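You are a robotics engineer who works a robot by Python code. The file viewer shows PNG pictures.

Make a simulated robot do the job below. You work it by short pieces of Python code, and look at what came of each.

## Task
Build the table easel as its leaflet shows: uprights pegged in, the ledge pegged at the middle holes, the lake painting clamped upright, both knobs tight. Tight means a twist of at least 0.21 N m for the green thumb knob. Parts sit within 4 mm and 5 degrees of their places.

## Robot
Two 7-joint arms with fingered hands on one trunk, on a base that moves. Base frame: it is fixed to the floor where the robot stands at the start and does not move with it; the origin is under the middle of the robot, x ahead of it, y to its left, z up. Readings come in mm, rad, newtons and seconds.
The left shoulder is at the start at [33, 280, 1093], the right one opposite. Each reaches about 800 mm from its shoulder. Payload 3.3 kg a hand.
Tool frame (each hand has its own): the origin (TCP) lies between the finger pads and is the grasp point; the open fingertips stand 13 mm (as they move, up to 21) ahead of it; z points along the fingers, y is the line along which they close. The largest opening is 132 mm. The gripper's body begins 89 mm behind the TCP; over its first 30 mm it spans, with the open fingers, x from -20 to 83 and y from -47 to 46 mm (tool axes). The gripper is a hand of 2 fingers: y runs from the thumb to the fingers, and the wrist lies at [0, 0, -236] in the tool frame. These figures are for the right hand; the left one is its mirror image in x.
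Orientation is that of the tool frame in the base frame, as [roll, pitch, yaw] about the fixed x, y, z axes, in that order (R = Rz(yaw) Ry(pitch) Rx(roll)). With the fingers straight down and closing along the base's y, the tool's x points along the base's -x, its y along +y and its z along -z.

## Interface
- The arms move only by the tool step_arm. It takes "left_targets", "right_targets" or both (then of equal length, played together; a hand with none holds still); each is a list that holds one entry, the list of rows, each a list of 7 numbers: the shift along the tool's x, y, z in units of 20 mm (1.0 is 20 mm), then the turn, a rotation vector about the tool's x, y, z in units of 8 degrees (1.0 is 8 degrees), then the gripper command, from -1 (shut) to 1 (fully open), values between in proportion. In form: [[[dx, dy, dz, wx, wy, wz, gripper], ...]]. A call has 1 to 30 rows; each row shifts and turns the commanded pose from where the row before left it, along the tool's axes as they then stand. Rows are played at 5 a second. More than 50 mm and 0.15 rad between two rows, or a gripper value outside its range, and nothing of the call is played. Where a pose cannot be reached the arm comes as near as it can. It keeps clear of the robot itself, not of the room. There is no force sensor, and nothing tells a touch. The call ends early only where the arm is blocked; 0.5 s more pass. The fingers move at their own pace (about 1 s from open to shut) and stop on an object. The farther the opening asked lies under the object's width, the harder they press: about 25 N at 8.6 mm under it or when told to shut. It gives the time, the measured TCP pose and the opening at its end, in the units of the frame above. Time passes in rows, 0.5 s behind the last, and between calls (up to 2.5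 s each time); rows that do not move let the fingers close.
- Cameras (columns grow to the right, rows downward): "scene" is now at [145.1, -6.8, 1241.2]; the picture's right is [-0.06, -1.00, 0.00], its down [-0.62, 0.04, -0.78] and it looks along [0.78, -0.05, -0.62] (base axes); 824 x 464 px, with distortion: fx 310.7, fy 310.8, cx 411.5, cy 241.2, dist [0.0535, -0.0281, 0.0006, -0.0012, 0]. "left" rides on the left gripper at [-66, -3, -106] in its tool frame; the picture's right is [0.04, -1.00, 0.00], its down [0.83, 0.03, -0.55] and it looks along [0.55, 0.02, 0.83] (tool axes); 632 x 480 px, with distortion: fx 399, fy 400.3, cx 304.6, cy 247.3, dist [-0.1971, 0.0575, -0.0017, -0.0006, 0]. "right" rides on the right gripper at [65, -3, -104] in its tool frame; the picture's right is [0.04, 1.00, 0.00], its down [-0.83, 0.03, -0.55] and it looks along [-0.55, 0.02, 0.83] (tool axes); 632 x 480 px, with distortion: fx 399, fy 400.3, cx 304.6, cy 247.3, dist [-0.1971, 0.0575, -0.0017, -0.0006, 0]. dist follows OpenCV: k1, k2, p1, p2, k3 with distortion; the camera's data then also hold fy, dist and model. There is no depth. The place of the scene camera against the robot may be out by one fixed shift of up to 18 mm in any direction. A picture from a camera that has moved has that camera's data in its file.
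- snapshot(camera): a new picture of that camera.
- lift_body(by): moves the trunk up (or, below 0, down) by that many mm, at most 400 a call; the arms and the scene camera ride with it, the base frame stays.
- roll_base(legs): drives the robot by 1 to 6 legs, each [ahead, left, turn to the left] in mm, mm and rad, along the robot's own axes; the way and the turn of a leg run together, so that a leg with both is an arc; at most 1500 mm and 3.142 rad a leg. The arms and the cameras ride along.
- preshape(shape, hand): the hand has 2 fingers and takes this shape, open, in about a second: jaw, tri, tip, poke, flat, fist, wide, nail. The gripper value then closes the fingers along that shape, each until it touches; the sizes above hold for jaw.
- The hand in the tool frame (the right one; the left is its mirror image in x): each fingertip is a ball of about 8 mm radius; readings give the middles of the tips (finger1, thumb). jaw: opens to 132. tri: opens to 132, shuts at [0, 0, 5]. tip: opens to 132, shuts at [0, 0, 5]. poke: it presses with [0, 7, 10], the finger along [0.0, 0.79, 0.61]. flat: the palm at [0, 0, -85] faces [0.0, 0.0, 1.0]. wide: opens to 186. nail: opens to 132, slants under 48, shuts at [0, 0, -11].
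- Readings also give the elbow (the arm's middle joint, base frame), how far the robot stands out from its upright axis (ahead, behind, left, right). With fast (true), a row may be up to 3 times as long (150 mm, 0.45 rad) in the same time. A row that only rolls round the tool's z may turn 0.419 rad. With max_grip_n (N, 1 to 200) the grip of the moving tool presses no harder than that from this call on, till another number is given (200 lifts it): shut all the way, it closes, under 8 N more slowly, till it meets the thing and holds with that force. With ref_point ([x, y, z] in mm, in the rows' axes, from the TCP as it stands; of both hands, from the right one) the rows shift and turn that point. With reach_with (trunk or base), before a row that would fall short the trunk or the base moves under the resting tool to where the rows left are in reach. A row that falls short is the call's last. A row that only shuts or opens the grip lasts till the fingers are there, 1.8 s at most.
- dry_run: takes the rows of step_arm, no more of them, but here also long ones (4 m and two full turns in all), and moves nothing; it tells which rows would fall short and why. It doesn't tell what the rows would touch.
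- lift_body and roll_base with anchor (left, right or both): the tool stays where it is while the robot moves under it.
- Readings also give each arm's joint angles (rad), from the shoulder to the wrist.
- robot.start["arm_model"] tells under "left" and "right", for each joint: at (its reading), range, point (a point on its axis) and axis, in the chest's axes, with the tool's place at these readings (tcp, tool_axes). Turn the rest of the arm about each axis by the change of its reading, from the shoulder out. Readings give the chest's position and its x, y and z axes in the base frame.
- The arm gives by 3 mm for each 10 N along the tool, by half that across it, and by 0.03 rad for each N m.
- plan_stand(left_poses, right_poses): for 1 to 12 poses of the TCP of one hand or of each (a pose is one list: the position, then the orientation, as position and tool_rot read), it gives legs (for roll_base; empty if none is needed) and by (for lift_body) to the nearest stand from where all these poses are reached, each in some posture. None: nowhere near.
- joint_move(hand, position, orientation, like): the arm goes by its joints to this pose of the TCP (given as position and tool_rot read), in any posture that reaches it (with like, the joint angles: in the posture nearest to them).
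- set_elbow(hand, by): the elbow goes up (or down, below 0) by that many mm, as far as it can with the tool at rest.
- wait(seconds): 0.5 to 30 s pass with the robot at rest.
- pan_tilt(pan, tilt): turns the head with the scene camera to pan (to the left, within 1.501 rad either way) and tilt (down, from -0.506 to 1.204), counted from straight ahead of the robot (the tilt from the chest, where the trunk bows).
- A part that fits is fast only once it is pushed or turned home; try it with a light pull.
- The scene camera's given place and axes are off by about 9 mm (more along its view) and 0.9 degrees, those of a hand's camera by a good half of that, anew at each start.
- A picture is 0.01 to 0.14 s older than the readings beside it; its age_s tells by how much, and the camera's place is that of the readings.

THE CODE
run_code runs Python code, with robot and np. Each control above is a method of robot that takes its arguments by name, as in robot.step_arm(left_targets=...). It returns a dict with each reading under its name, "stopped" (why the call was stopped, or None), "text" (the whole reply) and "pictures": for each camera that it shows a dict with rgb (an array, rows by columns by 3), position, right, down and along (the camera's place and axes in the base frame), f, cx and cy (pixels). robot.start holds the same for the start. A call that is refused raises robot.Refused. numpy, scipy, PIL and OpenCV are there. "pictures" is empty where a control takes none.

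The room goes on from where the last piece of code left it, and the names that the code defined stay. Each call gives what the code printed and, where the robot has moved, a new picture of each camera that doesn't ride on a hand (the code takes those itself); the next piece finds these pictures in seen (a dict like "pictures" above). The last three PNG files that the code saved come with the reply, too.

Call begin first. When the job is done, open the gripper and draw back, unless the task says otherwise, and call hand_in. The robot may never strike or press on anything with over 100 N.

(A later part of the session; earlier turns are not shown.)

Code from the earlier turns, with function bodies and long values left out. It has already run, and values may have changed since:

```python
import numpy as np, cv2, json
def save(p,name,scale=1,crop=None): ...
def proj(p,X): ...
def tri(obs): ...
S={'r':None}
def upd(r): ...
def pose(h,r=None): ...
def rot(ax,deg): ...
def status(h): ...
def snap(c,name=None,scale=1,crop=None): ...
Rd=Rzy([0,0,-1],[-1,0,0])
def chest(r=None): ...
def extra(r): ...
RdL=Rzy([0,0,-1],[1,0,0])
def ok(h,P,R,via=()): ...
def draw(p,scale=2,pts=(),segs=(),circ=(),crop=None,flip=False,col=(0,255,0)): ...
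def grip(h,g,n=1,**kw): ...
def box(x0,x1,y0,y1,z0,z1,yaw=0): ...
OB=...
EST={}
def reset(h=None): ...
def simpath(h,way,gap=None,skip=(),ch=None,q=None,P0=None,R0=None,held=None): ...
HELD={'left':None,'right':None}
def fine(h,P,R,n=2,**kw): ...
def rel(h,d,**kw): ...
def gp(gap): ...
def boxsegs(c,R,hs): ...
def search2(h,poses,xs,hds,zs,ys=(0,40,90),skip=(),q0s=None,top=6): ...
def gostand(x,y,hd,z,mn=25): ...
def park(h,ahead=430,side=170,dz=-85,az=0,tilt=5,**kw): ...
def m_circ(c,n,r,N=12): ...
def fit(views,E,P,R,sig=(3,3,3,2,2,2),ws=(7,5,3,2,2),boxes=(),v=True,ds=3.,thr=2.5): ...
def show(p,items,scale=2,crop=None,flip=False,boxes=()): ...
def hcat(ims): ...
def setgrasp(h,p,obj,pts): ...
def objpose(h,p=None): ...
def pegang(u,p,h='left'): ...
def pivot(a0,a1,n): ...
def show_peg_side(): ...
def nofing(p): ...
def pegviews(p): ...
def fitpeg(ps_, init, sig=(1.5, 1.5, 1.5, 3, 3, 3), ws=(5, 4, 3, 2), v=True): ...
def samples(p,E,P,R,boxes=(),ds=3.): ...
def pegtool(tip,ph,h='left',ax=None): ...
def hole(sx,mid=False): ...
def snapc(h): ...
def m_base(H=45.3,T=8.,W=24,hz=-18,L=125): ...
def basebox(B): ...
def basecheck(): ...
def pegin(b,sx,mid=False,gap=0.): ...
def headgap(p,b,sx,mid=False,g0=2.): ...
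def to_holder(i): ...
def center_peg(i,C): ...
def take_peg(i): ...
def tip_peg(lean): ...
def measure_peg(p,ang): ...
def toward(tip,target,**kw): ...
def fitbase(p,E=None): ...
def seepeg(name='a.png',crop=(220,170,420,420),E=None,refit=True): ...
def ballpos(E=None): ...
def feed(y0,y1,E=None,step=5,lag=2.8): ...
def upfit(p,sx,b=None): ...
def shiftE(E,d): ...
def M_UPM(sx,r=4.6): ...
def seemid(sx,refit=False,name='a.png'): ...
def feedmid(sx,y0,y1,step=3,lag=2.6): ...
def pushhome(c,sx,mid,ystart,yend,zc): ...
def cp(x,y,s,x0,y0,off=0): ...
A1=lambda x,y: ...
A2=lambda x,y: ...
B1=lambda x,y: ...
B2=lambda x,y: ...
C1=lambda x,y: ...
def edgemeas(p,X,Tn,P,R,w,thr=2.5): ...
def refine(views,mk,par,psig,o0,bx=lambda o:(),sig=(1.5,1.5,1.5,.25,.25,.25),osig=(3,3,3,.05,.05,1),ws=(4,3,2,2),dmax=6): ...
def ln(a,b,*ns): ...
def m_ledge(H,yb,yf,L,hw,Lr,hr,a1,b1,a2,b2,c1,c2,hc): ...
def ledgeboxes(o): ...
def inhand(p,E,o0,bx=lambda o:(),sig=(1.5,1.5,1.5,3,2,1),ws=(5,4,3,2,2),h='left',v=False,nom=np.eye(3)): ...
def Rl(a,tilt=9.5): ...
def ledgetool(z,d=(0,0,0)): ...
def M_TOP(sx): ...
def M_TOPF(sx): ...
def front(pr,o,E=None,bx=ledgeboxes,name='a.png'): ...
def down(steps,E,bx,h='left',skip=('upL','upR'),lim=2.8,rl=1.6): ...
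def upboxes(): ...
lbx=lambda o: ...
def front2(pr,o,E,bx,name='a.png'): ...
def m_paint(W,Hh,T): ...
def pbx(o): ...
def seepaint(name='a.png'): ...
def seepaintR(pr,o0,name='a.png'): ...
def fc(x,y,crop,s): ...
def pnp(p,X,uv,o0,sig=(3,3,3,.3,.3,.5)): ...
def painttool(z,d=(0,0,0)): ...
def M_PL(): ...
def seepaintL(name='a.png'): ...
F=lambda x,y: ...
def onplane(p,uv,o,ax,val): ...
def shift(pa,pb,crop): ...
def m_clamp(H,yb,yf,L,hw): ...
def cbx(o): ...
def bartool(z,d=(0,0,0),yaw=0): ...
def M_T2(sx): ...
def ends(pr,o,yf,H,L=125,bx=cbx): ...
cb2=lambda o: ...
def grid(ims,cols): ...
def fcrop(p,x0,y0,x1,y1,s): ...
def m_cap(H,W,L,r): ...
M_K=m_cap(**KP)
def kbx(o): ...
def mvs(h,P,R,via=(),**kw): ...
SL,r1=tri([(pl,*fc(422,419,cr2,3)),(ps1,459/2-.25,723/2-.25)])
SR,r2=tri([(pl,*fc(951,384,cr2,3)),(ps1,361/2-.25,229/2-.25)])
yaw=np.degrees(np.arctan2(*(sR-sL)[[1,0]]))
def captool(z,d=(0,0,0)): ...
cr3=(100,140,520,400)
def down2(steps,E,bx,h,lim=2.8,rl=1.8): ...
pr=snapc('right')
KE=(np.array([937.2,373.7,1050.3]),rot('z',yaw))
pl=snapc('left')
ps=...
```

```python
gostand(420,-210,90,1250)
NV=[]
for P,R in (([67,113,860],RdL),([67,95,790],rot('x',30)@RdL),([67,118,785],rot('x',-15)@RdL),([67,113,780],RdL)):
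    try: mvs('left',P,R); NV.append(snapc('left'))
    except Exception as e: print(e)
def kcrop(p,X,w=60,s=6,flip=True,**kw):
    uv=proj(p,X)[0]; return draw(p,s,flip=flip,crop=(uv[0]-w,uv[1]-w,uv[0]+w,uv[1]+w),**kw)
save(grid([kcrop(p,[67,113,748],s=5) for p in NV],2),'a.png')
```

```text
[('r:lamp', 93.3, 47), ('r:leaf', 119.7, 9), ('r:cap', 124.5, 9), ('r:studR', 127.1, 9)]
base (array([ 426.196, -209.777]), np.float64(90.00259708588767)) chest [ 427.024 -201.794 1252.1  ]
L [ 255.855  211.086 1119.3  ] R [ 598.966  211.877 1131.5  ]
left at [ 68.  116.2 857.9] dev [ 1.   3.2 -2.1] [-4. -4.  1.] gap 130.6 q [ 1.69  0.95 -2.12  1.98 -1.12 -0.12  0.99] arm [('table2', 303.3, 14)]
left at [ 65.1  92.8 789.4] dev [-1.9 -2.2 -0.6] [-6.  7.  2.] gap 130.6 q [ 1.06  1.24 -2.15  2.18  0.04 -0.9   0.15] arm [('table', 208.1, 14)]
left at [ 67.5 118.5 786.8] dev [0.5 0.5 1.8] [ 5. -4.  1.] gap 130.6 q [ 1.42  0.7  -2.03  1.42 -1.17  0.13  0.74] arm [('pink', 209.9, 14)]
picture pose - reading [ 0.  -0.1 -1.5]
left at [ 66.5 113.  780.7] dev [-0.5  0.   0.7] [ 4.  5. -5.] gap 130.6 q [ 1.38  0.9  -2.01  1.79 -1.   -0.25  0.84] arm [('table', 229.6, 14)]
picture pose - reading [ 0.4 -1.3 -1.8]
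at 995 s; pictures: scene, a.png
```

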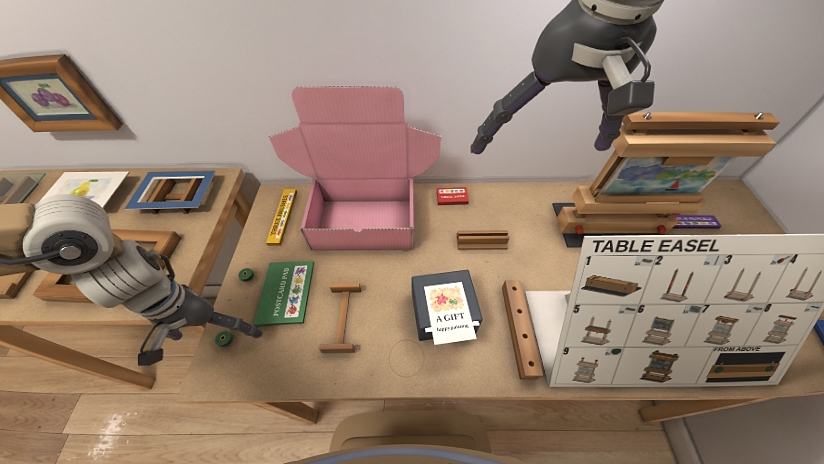

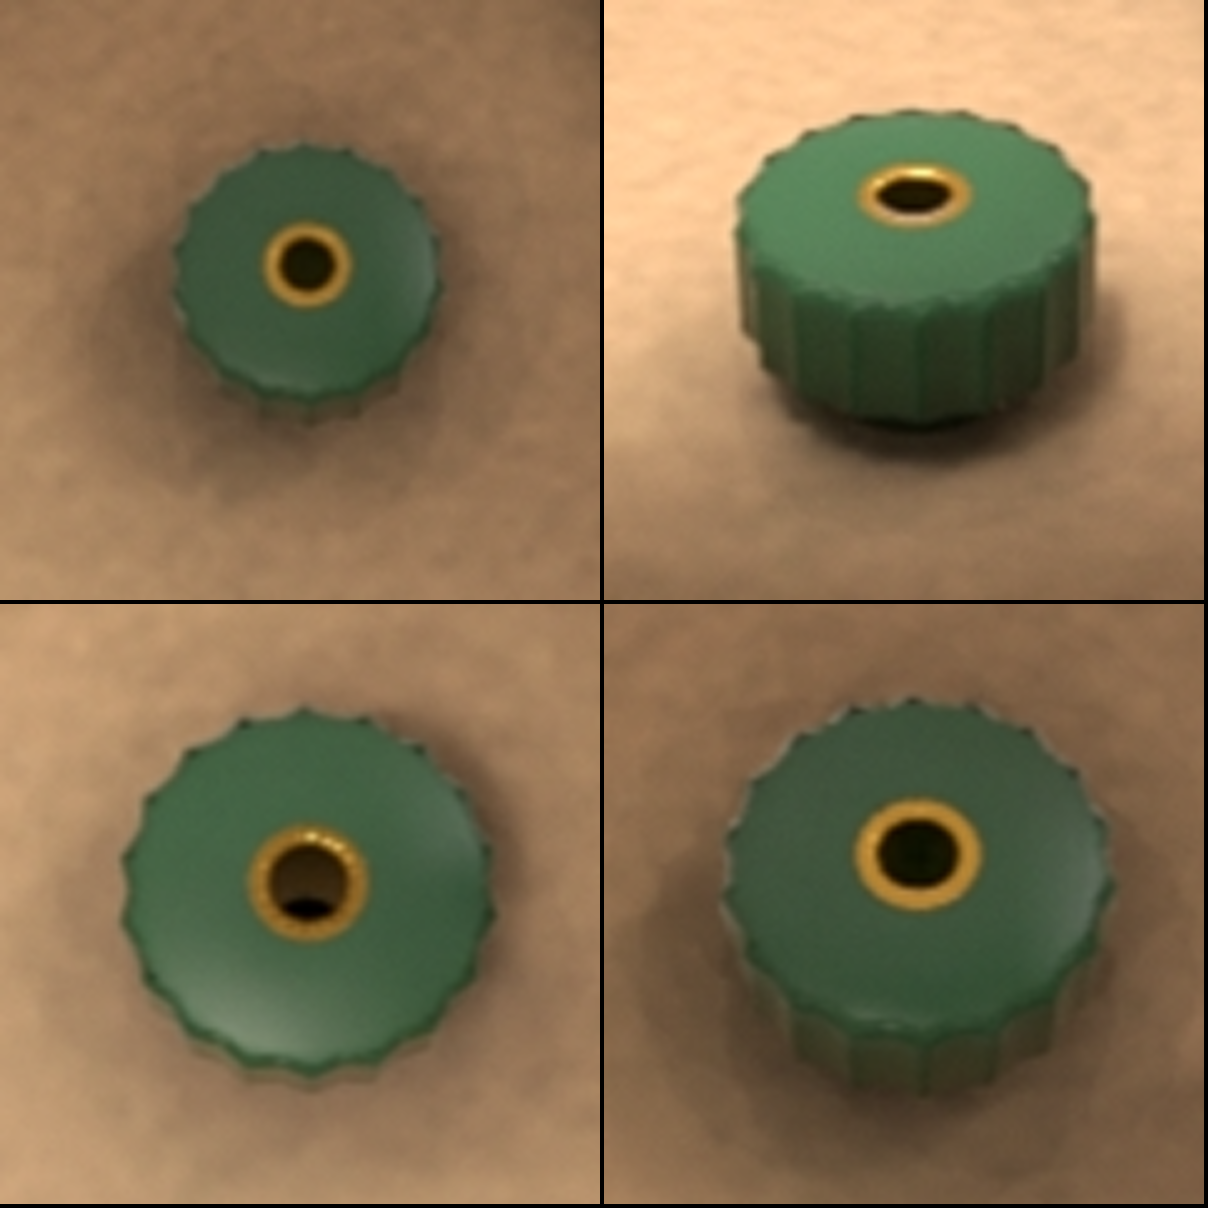

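```python
def m_knob(ro,ri,R,z1,z2):
    E=m_circ([0,0,0],[0,0,1],ro,16)+m_circ([0,0,-.3],[0,0,1],ri,12)
    th=np.linspace(0,2*np.pi,37)
    for a,b in zip(th[:-1],th[1:]):
        m=(a+b)/2; n=[np.cos(m),np.sin(m),0]
        E+=[ln([R*np.cos(a),R*np.sin(a),z1],[R*np.cos(b),R*np.sin(b),z1],[0,0,1]),ln([R*np.cos(a),R*np.sin(a),z2],[R*np.cos(b),R*np.sin(b),z2],n)]
    return E
def ringpx(p,X,w=22):
    uv=proj(p,X)[0]; x0,y0=int(uv[0]-w),int(uv[1]-w); im=cv2.resize(p['rgb'][y0:y0+2*w,x0:x0+2*w],None,fx=4,fy=4,interpolation=cv2.INTER_CUBIC).astype(float)
    g=(im[...,1]-im[...,0])/(im[...,1]+im[...,0]+10)
    m=(g<np.percentile(g,85)*.3).astype(np.uint8); n,lab,st,cen=cv2.connectedComponentsWithStats(m)
    c=[i for i in range(1,n) if st[i,4]>300 and st[i,0]>0 and st[i,1]>0 and st[i,0]+st[i,2]<8*w and st[i,1]+st[i,3]<8*w]
    i=min(c,key=lambda i:np.linalg.norm(cen[i]-4*w)); ct=max(cv2.findContours((lab==i).astype(np.uint8),cv2.RETR_EXTERNAL,cv2.CHAIN_APPROX_NONE)[0],key=len)
    (cx,cy),(a,b),_=cv2.fitEllipse(ct); return x0+(cx+.5)/4-.5,y0+(cy+.5)/4-.5,max(a,b)/4,min(a,b)/4
rp=[ringpx(p,[67,113,757]) for p in NV]; print(np.round(rp,1))
X,r=tri([(p,*u[:2]) for p,u in zip(NV,rp)]); print(X,r,[round(u[2]*((X-p['position'])@p['along'])/399,2) for p,u in zip(NV,rp)])
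NP,os_,NG=refine([nofing(v) for v in NV],m_knob,dict(ro=4.6,ri=3.,R=14.5,z1=-2.,z2=-13.),dict(ro=.5,ri=.5,R=1,z1=1.5,z2=2),(X,np.eye(3)),osig=(2,2,2,.01,.01,.01),sig=(1.2,1.2,1.2,.1,.1,.01),ws=(4,3,2,2))
M_N=m_knob(**NP)
def kshow(p,o,w=55,s=5,flip=True,E=None):
    uv=proj(p,o[0]-[0,0,6])[0]; return show(p,[(E or M_N,*o)],s,flip=flip,crop=(uv[0]-w,uv[1]-w,uv[0]+w,uv[1]+w))
save(grid([kshow(p,o) for p,o in zip(NV,os_)],2),'a.png')
```

```text
[[306.1 142.5  19.   18.3]
 [299.4 202.4  23.7  13.7]
 [307.8 209.6  25.2  24.4]
 [303.7 216.4  27.   23.8]]
[ 68.301 112.303 758.295] [1.0, 0.3, 0.4, 0.9] [np.float64(10.09), np.float64(9.58), np.float64(9.69), np.float64(9.94)]
{'ro': 4.55, 'ri': 2.95, 'R': 14.05, 'z1': -0.54, 'z2': -13.22} med 0.30400000000000005 pose [ 68.3 112.5 758.2] [-0. -0.  0.]
[[-0.2  0.8  0.2 -0.  -0.   0. ]
 [ 0.2  0.1  0.3  0.  -0.   0. ]
 [-0.4 -0.7  1.   0.  -0.  -0. ]
 [ 0.3 -0.1 -1.5 -0.  -0.  -0. ]]
at 995 s; pictures: a.png
```

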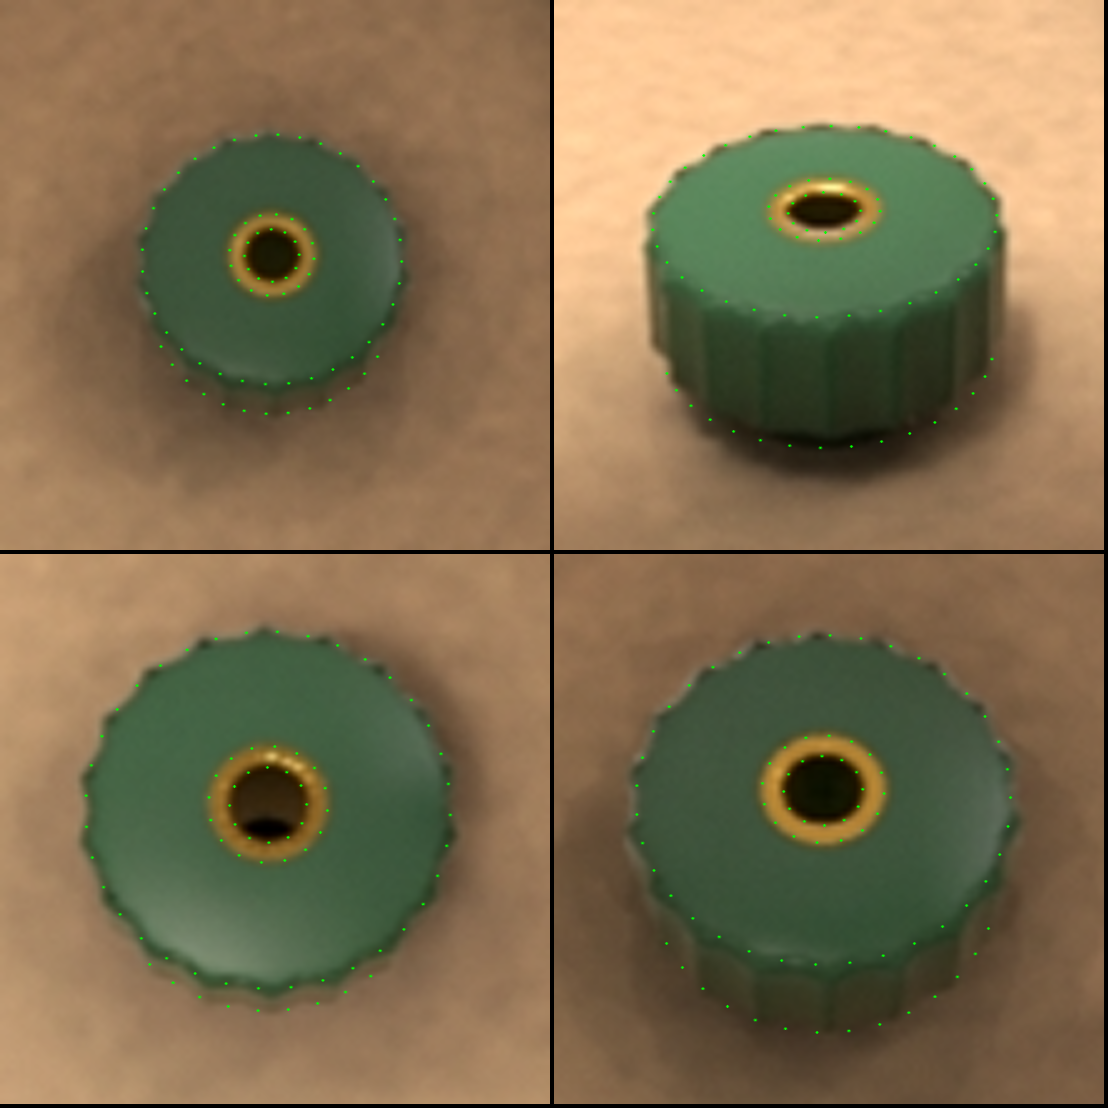

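```python
M_N=m_knob(ro=4.6,ri=2.95,R=14.05,z1=-.6,z2=-12.)
def seeknob(o0,h='left',sig=(2,2,.5,0,0,0),ws=(6,4,3,2)):
    p=snapc(h); q=dict(p); q['occ']=np.c_[p['occ'][:,:3],p['occ'][:,3]-2]
    o=fit([q],M_N,*o0,sig=sig,ws=ws,v=False,ds=2.); P,R=p['poses'][h]
    k=R.T@(o[0]-P)-[0,0,5]; print('knob top',o[0].round(1),'in tool from ball',k.round(2),'axis',(R.T@o[1][:,2]).round(3)); return q,o,k
def take_knob(X):
    grip('left',gp(40))
    fine('left',[X[0],X[1],X[2]+12],RdL,n=1,step=12)
    o=(np.array(X,float),np.eye(3))
    for dz in (-8,-5.5,0):
        p,o,k=seeknob((np.r_[o[0][:2],X[2]],np.eye(3))); R=EST['left'][1]
        rel('left',R@[k[0],k[1],0]+[0,0,dz],filt=False,chk=False,v=False,step=4)
    p,o,k=seeknob((np.r_[o[0][:2],X[2]],np.eye(3))); return p,o,k
p,o,k=take_knob(NG[0])
save(kshow(p,o,w=110,s=4),'a.png')
```

```text
left at [ 68.3 113.1 770.9] dev [-0.   0.6  0.7] [-1.  2.  4.] gap 40.3 q [ 1.35  0.89 -2.01  1.76 -0.98 -0.26  0.83] arm [('table', 220.5, 14)]
knob top [ 68.  112.7 758. ] in tool from ball [0.19 0.05 7.5 ] axis [-0.    -0.002 -1.   ]
picture pose - reading [ 1.3 -0.6 -0.5]
knob top [ 69.1 112.1 758. ] in tool from ball [ 0.16 -0.31 -1.43] axis [ 0.002 -0.002 -1.   ]
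picture pose - reading [-0.6 -2.2  0.8]
knob top [ 68.6 111.4 758.2] in tool from ball [ 1.52 -0.32 -6.46] axis [ 0.    -0.002 -1.   ]
picture pose - reading [ 0.6 -0.2 -1.4]
knob top [ 68.3 112.7 757.8] in tool from ball [-1.1   0.48 -8.3 ] axis [ 0.001 -0.002 -1.   ]
at 1000 s; pictures: scene, a.png
```

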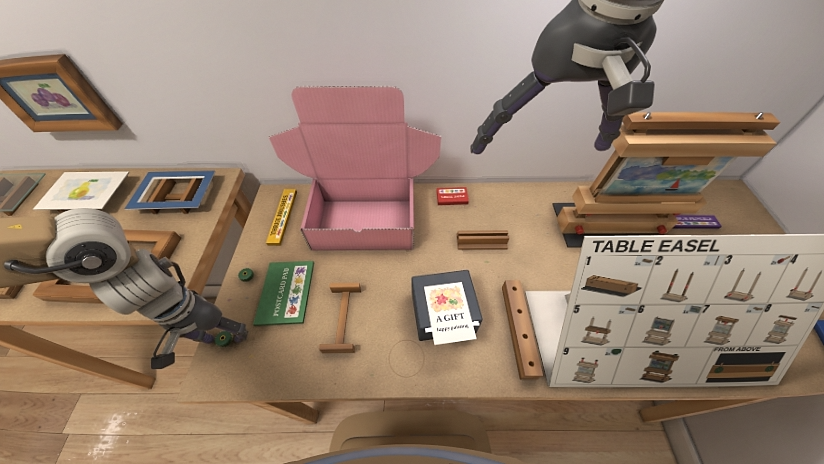

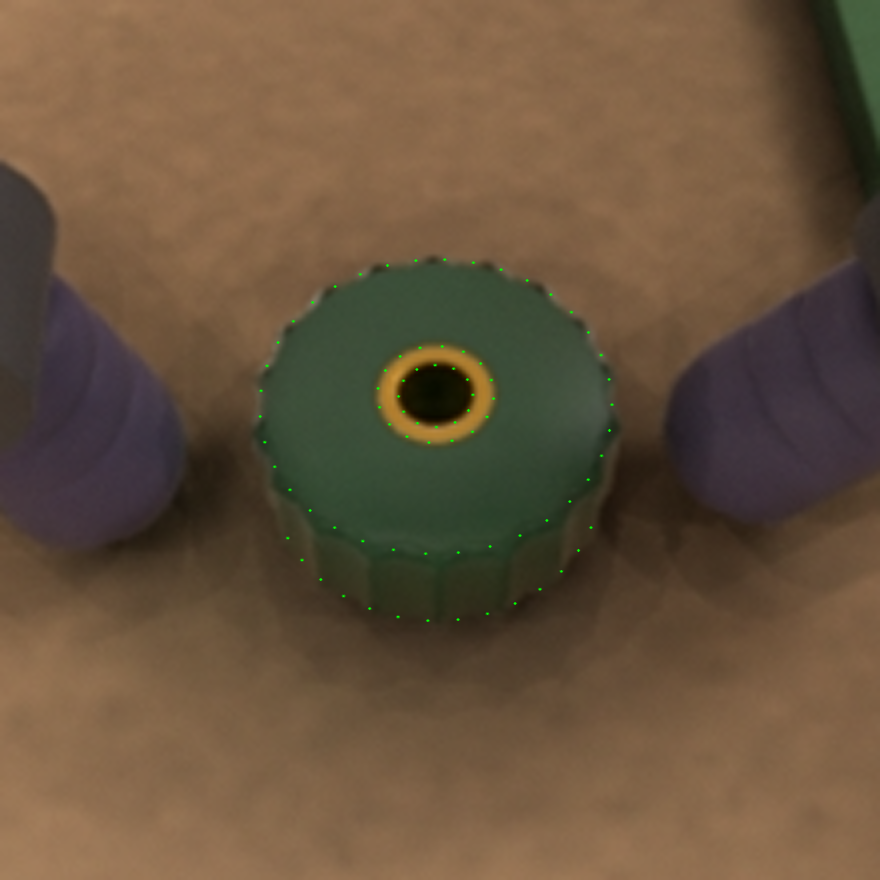

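```python
for i in range(3):
    p,o,k=seeknob((o[0],np.eye(3)),sig=(2,2,2,0,0,0),ws=(4,3,2,2))
    if abs(k[0])<.35 and abs(k[1])<.7 and abs(k[2]+6.7)<.9: break
    rel('left',EST['left'][1]@[k[0],k[1],k[2]+6.7],filt=False,chk=False,v=False,step=4)
```

```text
picture pose - reading [ 0.6 -0.2 -1.4]
knob top [ 68.3 113.3 756.9] in tool from ball [-0.43  0.51 -7.32] axis [ 0.001 -0.002 -1.   ]
picture pose - reading [ 0.8 -1.1  1.4]
knob top [ 68.8 113.  758.5] in tool from ball [-0.41  0.1  -5.7 ] axis [ 0.002 -0.003 -1.   ]
picture pose - reading [ 1.5 -0.1  0.2]
knob top [ 69.1 112.6 757.5] in tool from ball [-0.65  0.03 -6.71] axis [ 0.001 -0.001 -1.   ]
at 1001 s; pictures: scene
```

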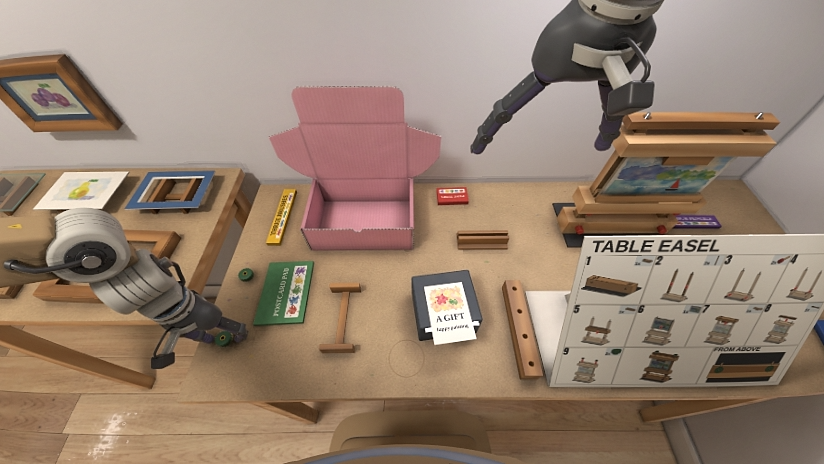

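```python
p,o,k=seeknob((o[0],np.eye(3)),sig=(2,2,2,0,0,0),ws=(4,3,2,2))
print(grip('left',-1,n=2,max_grip_n=200))
pa,oa,k=seeknob((o[0],np.eye(3)),sig=(2,2,2,2,2,0),ws=(4,3,2,2))
rel('left',[0,0,25],step=6,filt=False,chk=False)
pb,ob,k=seeknob((oa[0]+[0,0,25],np.eye(3)),sig=(2,2,2,3,3,0),ws=(6,4,3,2,2))
save(hcat([kshow(pa,oa,w=90,s=4),kshow(pb,ob,w=90,s=4)]),'a.png')
```

```text
picture pose - reading [ 1.7 -0.2  0.2]
knob top [ 69.1 112.4 757.6] in tool from ball [-0.73 -0.04 -6.86] axis [ 0.001 -0.001 -1.   ]
25.1
picture pose - reading [ 2.2 -1.7 -1.5]
knob top [ 70.  110.7 758.2] in tool from ball [-0.3 -0.2 -7.2] axis [-0.002 -0.019 -1.   ]
left at [ 68.1 111.5 780.4] dev [-0.2 -1.5 -1.2] [ 1. -1.  5.] gap 25.1 q [ 1.37  0.91 -1.99  1.79 -1.02 -0.26  0.85] arm [('table', 231.2, 14)]
picture pose - reading [0.1 0.5 2.3]
knob top [ 67.9 111.8 784.7] in tool from ball [-0.19 -0.21 -7.02] axis [-0.004  0.003 -1.   ]
at 1004 s; pictures: scene, a.png
```

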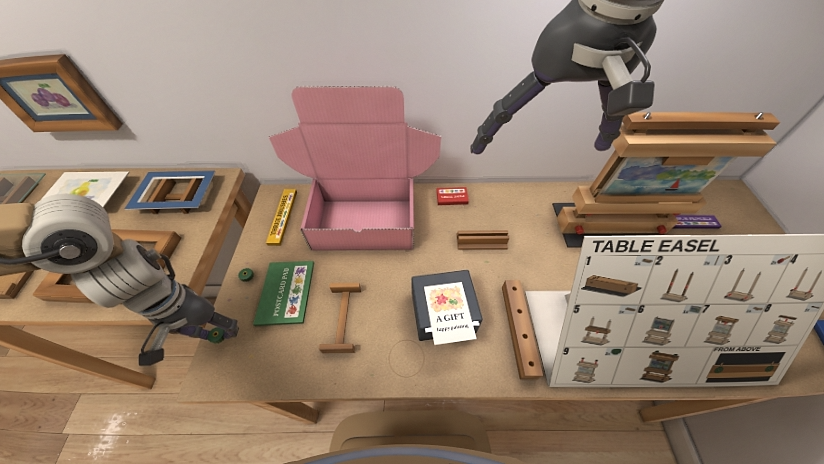

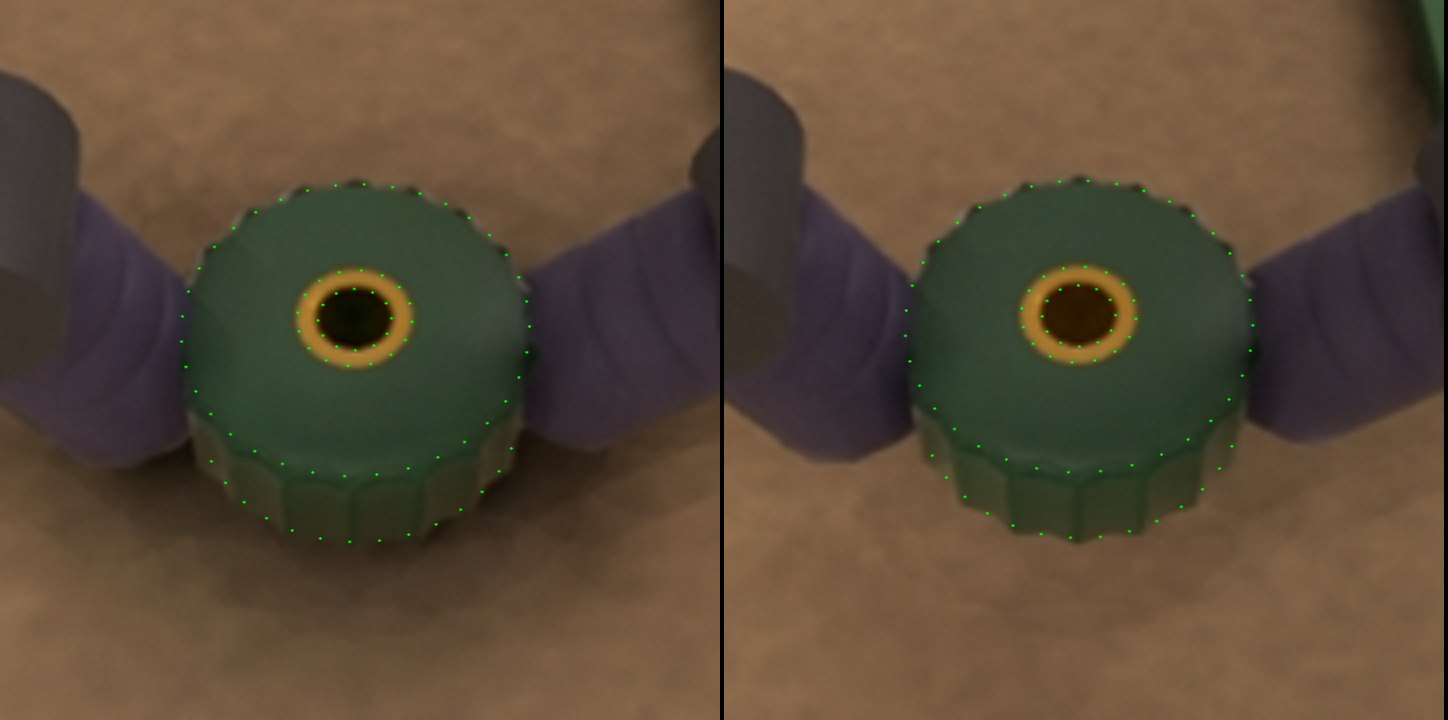

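```python
KNOB_S=[[0,0,-7,15],[0,0,-13,9]]
setgrasp('left',pb,ob,KNOB_S)
mvs('left',[150,180,950],rot('x',5)@RdL)
park('left',side=190,ahead=430,dz=-125,az=0,tilt=8)
park('right',side=130,ahead=400,dz=-110,az=20)
gostand(870,-193,68,1252)
p,o,k=seeknob(objpose('left'),sig=(2,2,2,3,3,0),ws=(4,3,2,2))
```

```text
grasp [-0.2 -0.2 -2. ] ball centre in part [ 0.2  0.2 -7. ]
left at [150.2 180.2 950.8] dev [0.2 0.2 0.8] [-1.  3.  0.] gap 25.0 q [ 1.89  0.67 -1.99  1.95 -1.25  0.05  1.25] arm [('lid', 323.6, 14)]
left at [ 234.8  217.1 1123.3] dev [-1.3 -3.1 -0.5] [ 2. -1. -0.] gap 25.0 q [ 2.37  0.32 -2.07  1.7  -1.22  0.56  1.33] arm [('lamp', 301.3, 12)]
right at [ 556.1  190.6 1138.9] dev [0.  0.5 0. ] [-3. -1. -4.] gap 131.9 q [ 2.4   0.15 -2.01  1.63 -1.22  0.7   1.09] arm [('lamp', 140.1, 14)]
[('r:wallR', 85.4, 41), ('l:lamp', 92.9, 48), ('l:cap', 105.3, 34), ('l:clamp', 106.2, 34)]
base (array([ 868.373, -194.276]), np.float64(67.65724307578557)) chest [ 871.177 -186.04  1248.6  ]
L [ 853.287  272.989 1124.3  ] R [1139.881  126.931 1139.9  ]
picture pose - reading [-0.6 -0.9 -0.2]
knob top [ 852.3  271.3 1126.8] in tool from ball [-0.41 -0.11 -7.83] axis [ 0.018  0.009 -1.   ]
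at 1015 s; pictures: scene
```

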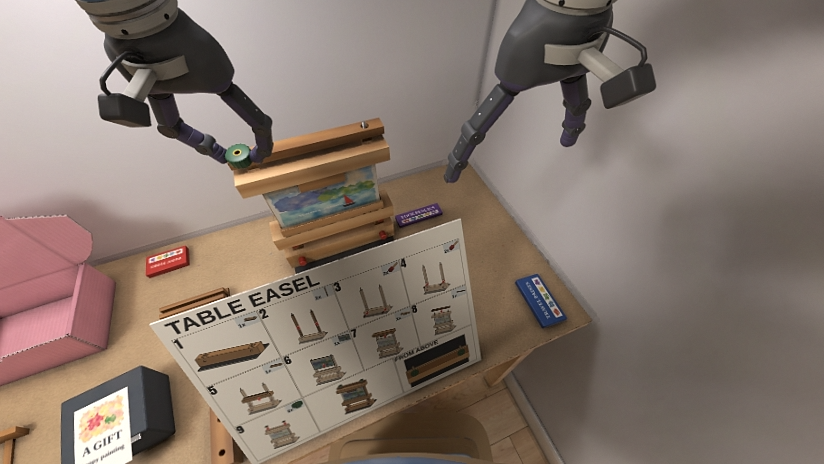

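```python
upd(robot.pan_tilt(pan=0.45,tilt=0.0))
ps_=snap('scene'); save(draw(ps_,1.6,segs=boxsegs(*OB['lamp'])),'a.png')
upd(robot.pan_tilt(pan=0.2,tilt=0.85)); reset()
```

```text
at 1018 s; pictures: scene, a.png
```

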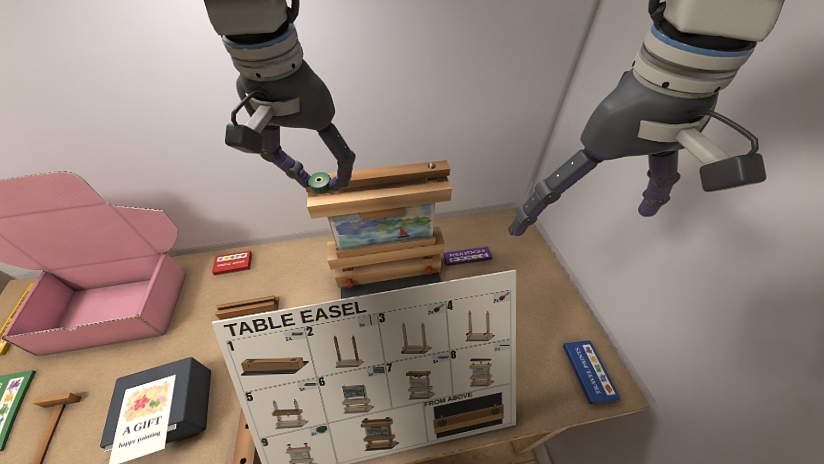

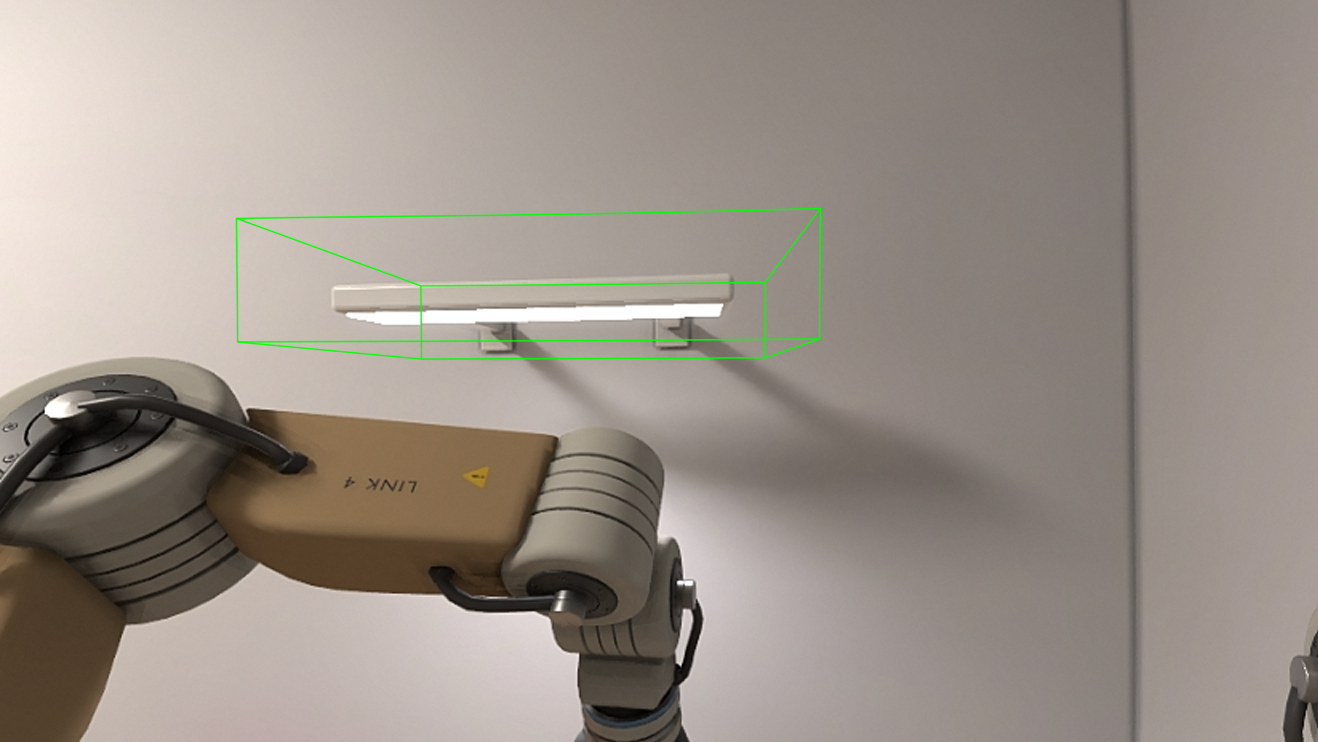

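```python
r=upd(robot.lift_body(by=130,anchor='both')); extra(r); reset(); print(chest()[0],r['stopped']); status('left'); status('right')
Pt=np.array([SL[0],SL[1]-30,1095.])
print(simpath('left',[(Pt,RdL),(np.r_[SL[:2],1065],RdL)],held=HELD['left'],skip=['studL']))
print(ok('left',np.r_[SL[:2],1065],RdL,via=[(Pt,RdL)]))
```

```text
[ 872.037 -187.185 1376.4  ] None
left P [ 853.7  273.2 1122.8] z [ 0.054  0.128 -0.99 ] y [ 0.926 -0.377  0.002] gap 25.0 q [2.082, 0.335, -2.147, 1.806, -1.056, 0.236, 1.436] elb [ 647.  195. 1502.]
right P [1140.6  128.  1138.5] z [ 0.033  0.078 -0.996] y [-0.999  0.043 -0.029] gap 131.9 q [2.108, 0.162, -2.079, 1.763, -1.068, 0.354, 1.23] elb [1255.  -48. 1516.]
{'hand': [('cap', -5.3, 35), ('upL', 9.0, 35), ('clamp', 20.4, 35)], 'arm': [('lamp', 35.3, 9), ('wall', 125.3, 14)], 'err': np.float64(0.0), 'margin': np.float64(0.18), 'q': array([ 1.797,  0.11 , -2.385,  0.908, -1.034,  0.644,  1.274])}
(True, 'every row is in reach\nleft fingertips at the last pose, as now bent (base frame): [[1430.0, 30.0, 1062.0], [1394.0, 46.0, 1063.0]]')
at 1020 s; pictures: scene
```

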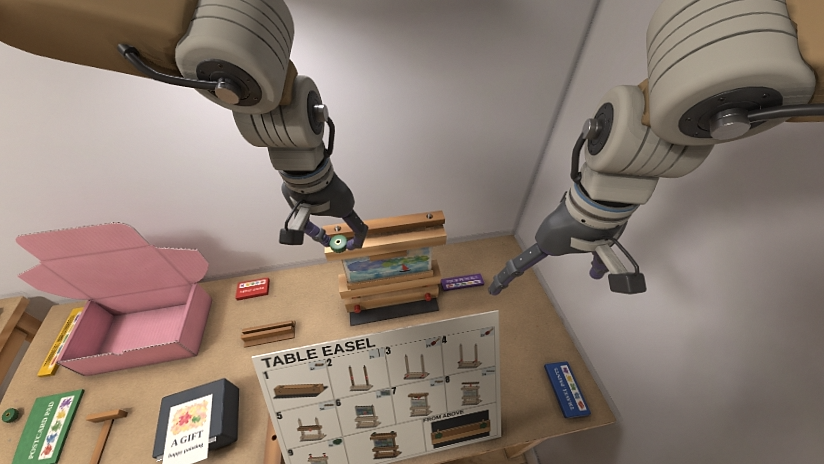

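```python
mvs('left',[SL[0],SL[1]+18,1092],RdL,step=15); fine('left',[SL[0],SL[1]+18,1088],RdL,n=1)
for P,yw,t in (([945,270,1068],42,50),([950,255,1070],40,48),([930,250,1070],35,45)):
    Rv=rot('z',yw)@rot('x',t)@Rd; s=simpath('right',[(np.array(P,float)+[20,-20,30],Rv),(np.array(P,float),Rv)]); print(P,s['hand'][:2],s['arm'],s['margin'],ok('right',P,Rv,via=[(np.array(P,float)+[20,-20,30],Rv)])[0])
p,o,k=seeknob(objpose('left'),sig=(2,2,2,3,3,0),ws=(4,3,2,2))
save(kcrop(p,SL,w=90,s=5,pts=[SL]),'a.png')
```

```text
left at [ 842.1  394.9 1093.4] dev [-0.3  1.1  1.4] [ 8. -4.  3.] gap 25.0 q [ 1.78  0.07 -2.33  0.7  -1.2   0.68  1.08] arm [('lamp', 50.6, 9)]
left at [ 844.1  394.3 1088.6] dev [1.7 0.5 0.6] [-4. -2.  2.] gap 25.0 q [ 1.75  0.04 -2.36  0.65 -1.19  0.72  1.07] arm [('lamp', 57.4, 9)]
[945, 270, 1068] [('cap', 31.5, 9), ('clamp', 33.5, 9)] [('wallR', 47.6, 7), ('leaf', 164.1, 14)] 0.41 True
[950, 255, 1070] [('clamp', 42.5, 9), ('cap', 48.0, 9)] [('wallR', 47.5, 7), ('leaf', 174.4, 14)] 0.42 True
[930, 250, 1070] [('clamp', 48.8, 9), ('cap', 58.0, 9)] [('wallR', 63.5, 7), ('leaf', 184.7, 14)] 0.35 True
picture pose - reading [-1.  -1.1 -0.7]
knob top [ 843.4  393.2 1090.2] in tool from ball [-0.14  0.26 -7.37] axis [ 0.004  0.008 -1.   ]
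at 1025 s; pictures: scene, a.png
```

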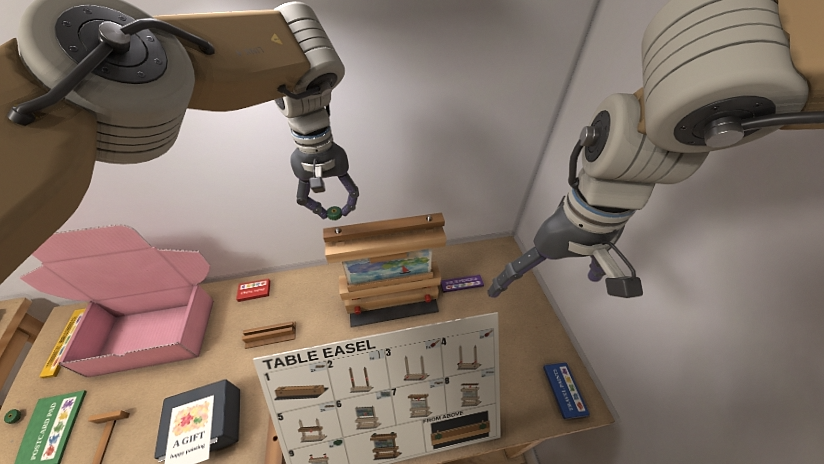

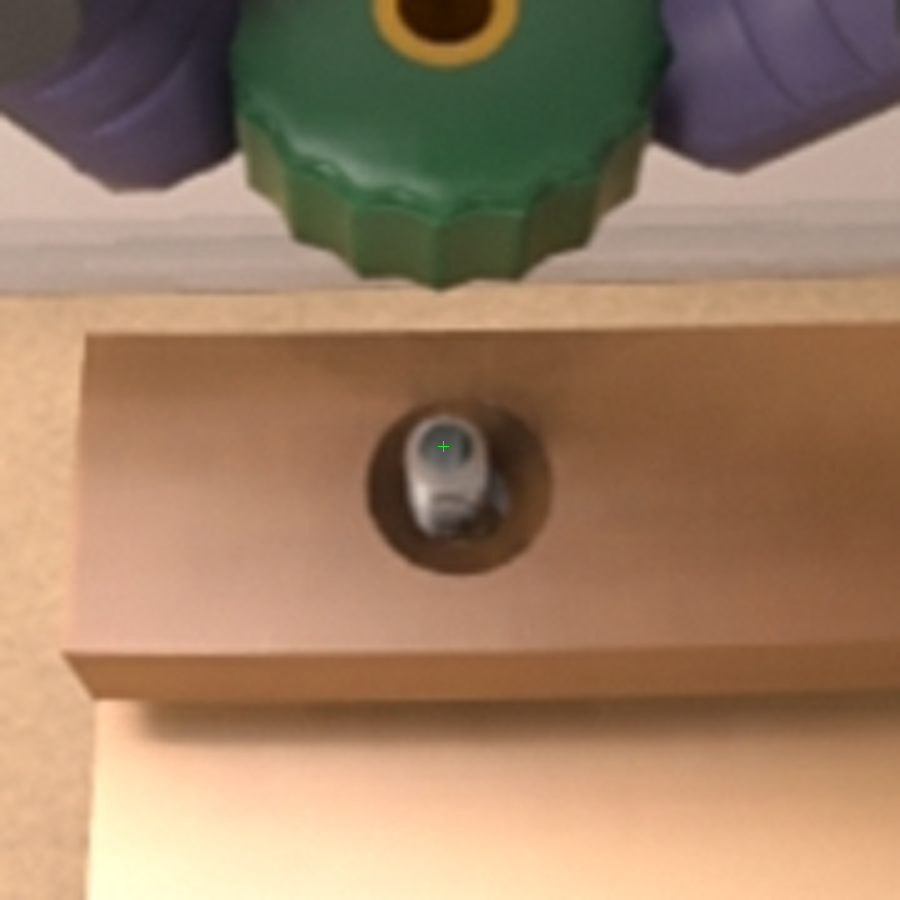

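```python
Rv=rot('z',40)@rot('x',48)@Rd; mvs('right',[950,255,1070],Rv,via=[(np.array([975,230,1105.]),Rv)])
def Ry(a): return rot('z',a)@RdL
mvs('left',[SL[0],SL[1],1088],Ry(90),via=[(np.array([SL[0],SL[1]+9,1088]),Ry(45))],skip=['studL'])
fine('left',[SL[0],SL[1],1080.5],Ry(90),n=2,step=4,skip=['studL'])
def side(X,name=None,w=40,s=9,**kw):
    pr=snapc('right'); im=kcrop(pr,np.r_[X[:2],1062],w=w,s=s,**kw)
    if name: save(im,name)
    return pr,im
P=pose('left')[0]
pr,im=side(SL,'a.png',w=50,segs=[[np.r_[SL[:2],1040],np.r_[SL[:2],1090]]])
```

```text
right at [ 949.3  255.6 1070.2] dev [-0.7  0.6  0.2] [ 1. -3.  1.] gap 131.9 q [ 1.61  0.07 -2.12  1.59 -0.25 -0.3   0.32] arm [('wallR', 73.8, 7)]
left at [ 841.3  377.2 1089.4] dev [-1.1  1.4  1.4] [-5. -1. -7.] gap 25.0 q [ 1.74  0.14 -2.08  0.78 -1.34  0.46  2.6 ] arm [('lamp', 51.2, 9)]
left at [ 844.   375.1 1079.4] dev [ 1.6 -0.7 -1.1] [ 3.  6. -2.] gap 25.0 q [ 1.72  0.14 -2.07  0.78 -1.33  0.43  2.62] arm [('lamp', 57.5, 9)]
picture pose - reading [-0.9 -0.5  0.4]
at 1035 s; pictures: scene, a.png
```

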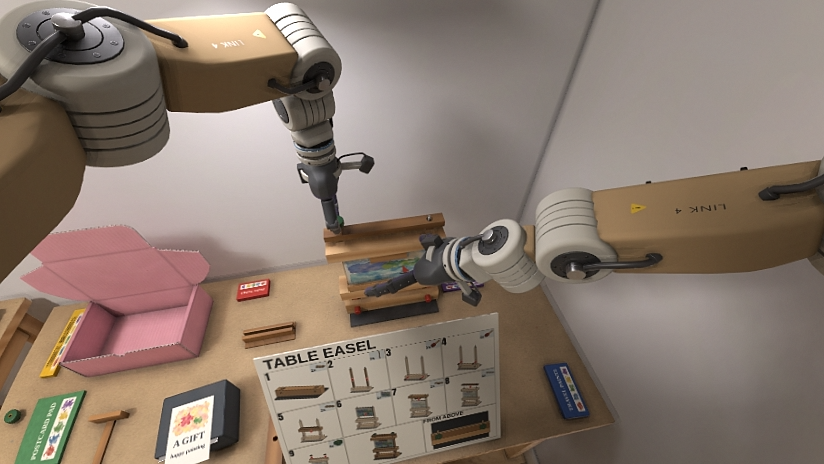

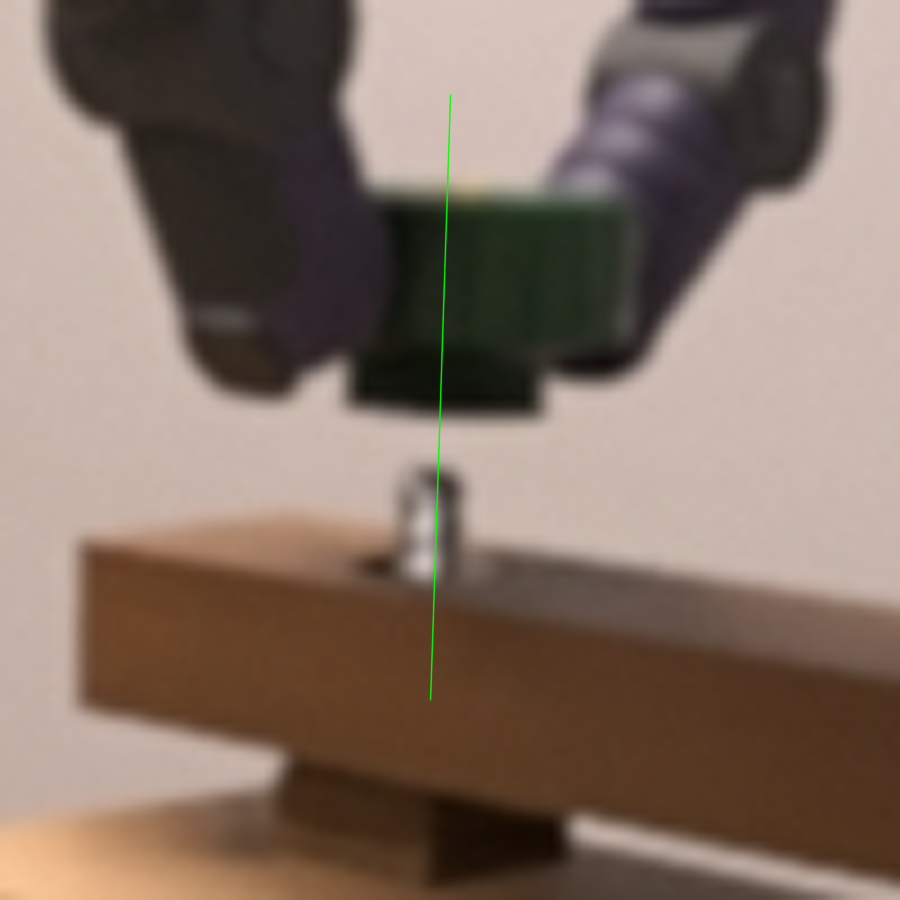

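```python
def capfit(p,extra_occ=None):
    q=dict(p)
    if extra_occ is not None: q['occ']=np.vstack([p['occ'],np.r_[extra_occ-[0,0,7],17]])
    return fit([q],M_K,*KE,sig=(2,2,1.5,.4,.3,.5),ws=(6,4,3,2),boxes=kbx(KE),v=False),q
c0,q0=capfit(p,o[0]); uv=proj(p,SL)[0]; tip=onplane(p,uv+np.array([-.4,0.1]),c0,2,8.0); print('cap',c0[0]-KE[0],'stud tip in cap',tip)
p2,o2,k=seeknob(objpose('left'),sig=(.5,.5,.5,2,2,0),ws=(4,3,2,2)); c2,q2=capfit(p2,o2[0]); print('cap',c2[0]-KE[0],'knob in cap',c2[1].T@(o2[0]-c2[0]))
save(hcat([show(q0,[(M_K,*c0)],1.3,boxes=kbx(c0)),show(q2,[(M_K,*c2),(M_N,*o2)],1.3,boxes=kbx(c2))]),'a.png')
```

```text
cap [ 1.009  0.161 -1.032] stud tip in cap [-95.662   0.143   8.   ]
picture pose - reading [-1.1  0.1 -0.5]
knob top [ 843.4  375.4 1081.9] in tool from ball [-0.46  0.25 -7.92] axis [ 0.003 -0.002 -1.   ]
cap [-0.01  -0.572 -1.727] knob in cap [-93.76    0.1    33.429]
at 1035 s; pictures: a.png
```

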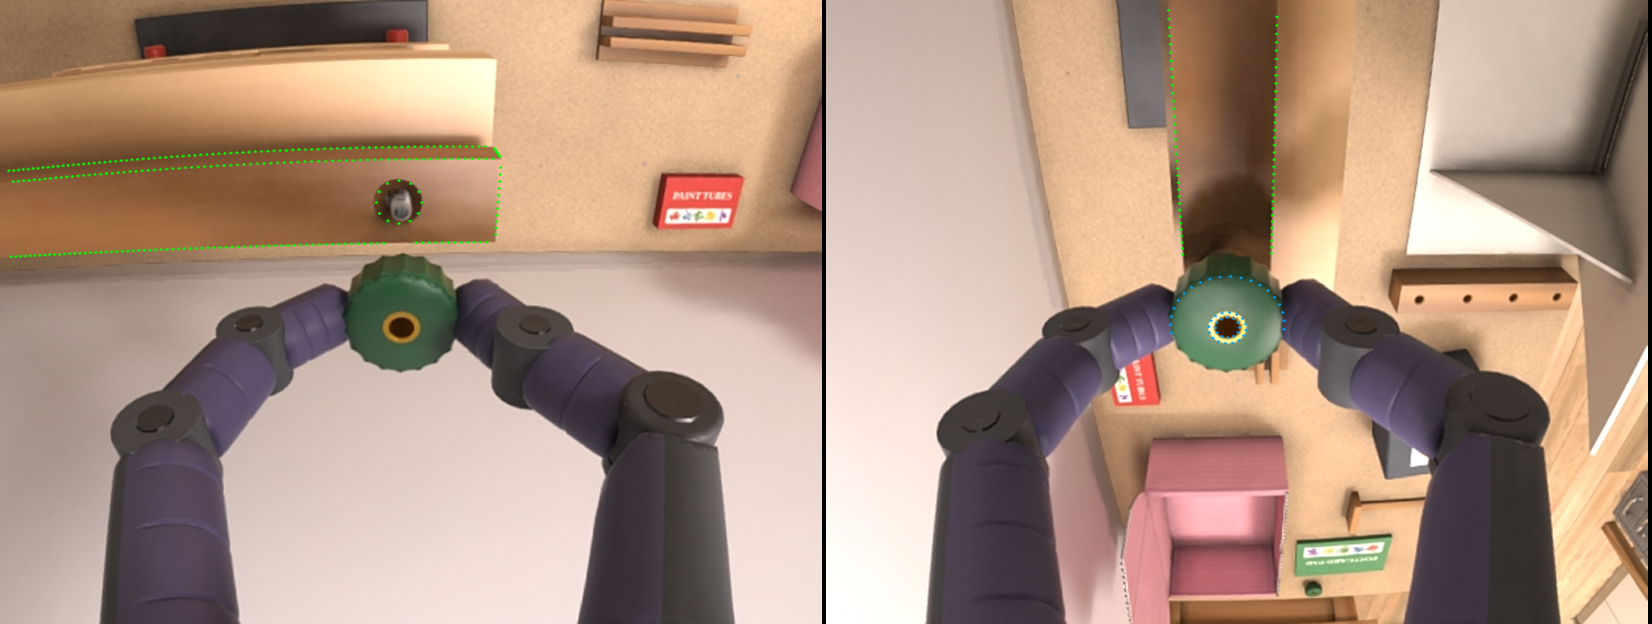

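```python
rel('left',[-1.3,0,-2],filt=False,chk=False,v=False); ims=[side(SL,w=32,s=7)[1]]
for i in range(3):
    d=rel('left',[0,0,-2],filt=False,chk=False,v=False,step=2); print(pose('left')[0].round(1),d.round(1),S['r']['left_finger_gap']); ims.append(side(SL,w=32,s=7)[1])
    p2,o2,k=seeknob(objpose('left'),sig=(.5,.5,.5,3,3,0),ws=(4,3,2,2))
save(grid(ims,2),'a.png')
```

```text
picture pose - reading [-0.9 -0.5  0.4]
[ 842.2  376.2 1076.5] [0.6 0.6 0.3] 25.0
picture pose - reading [-0.8 -0.6  0.4]
picture pose - reading [ 1.4 -1.6 -0.5]
knob top [ 843.2  375.  1077.5] in tool from ball [ 0.38  0.39 -6.51] axis [-0.008 -0.02  -1.   ]
[ 841.4  377.6 1074.9] [-0.1  1.9  0.7] 25.0
picture pose - reading [-0.8 -0.6  0.4]
knob top [ 841.7  376.  1076.4] in tool from ball [-0.19 -1.79 -6.3 ] axis [ 0.069  0.02  -0.998]
[ 841.5  376.3 1071.2] [-0.1  0.6 -1. ] 25.0
picture pose - reading [-0.8 -0.6  0.4]
picture pose - reading [-0.2 -1.9 -0.7]
knob top [ 842.1  374.6 1073.8] in tool from ball [-0.74  0.26 -8.28] axis [ 0.014  0.007 -1.   ]
at 1037 s; pictures: scene, a.png
```

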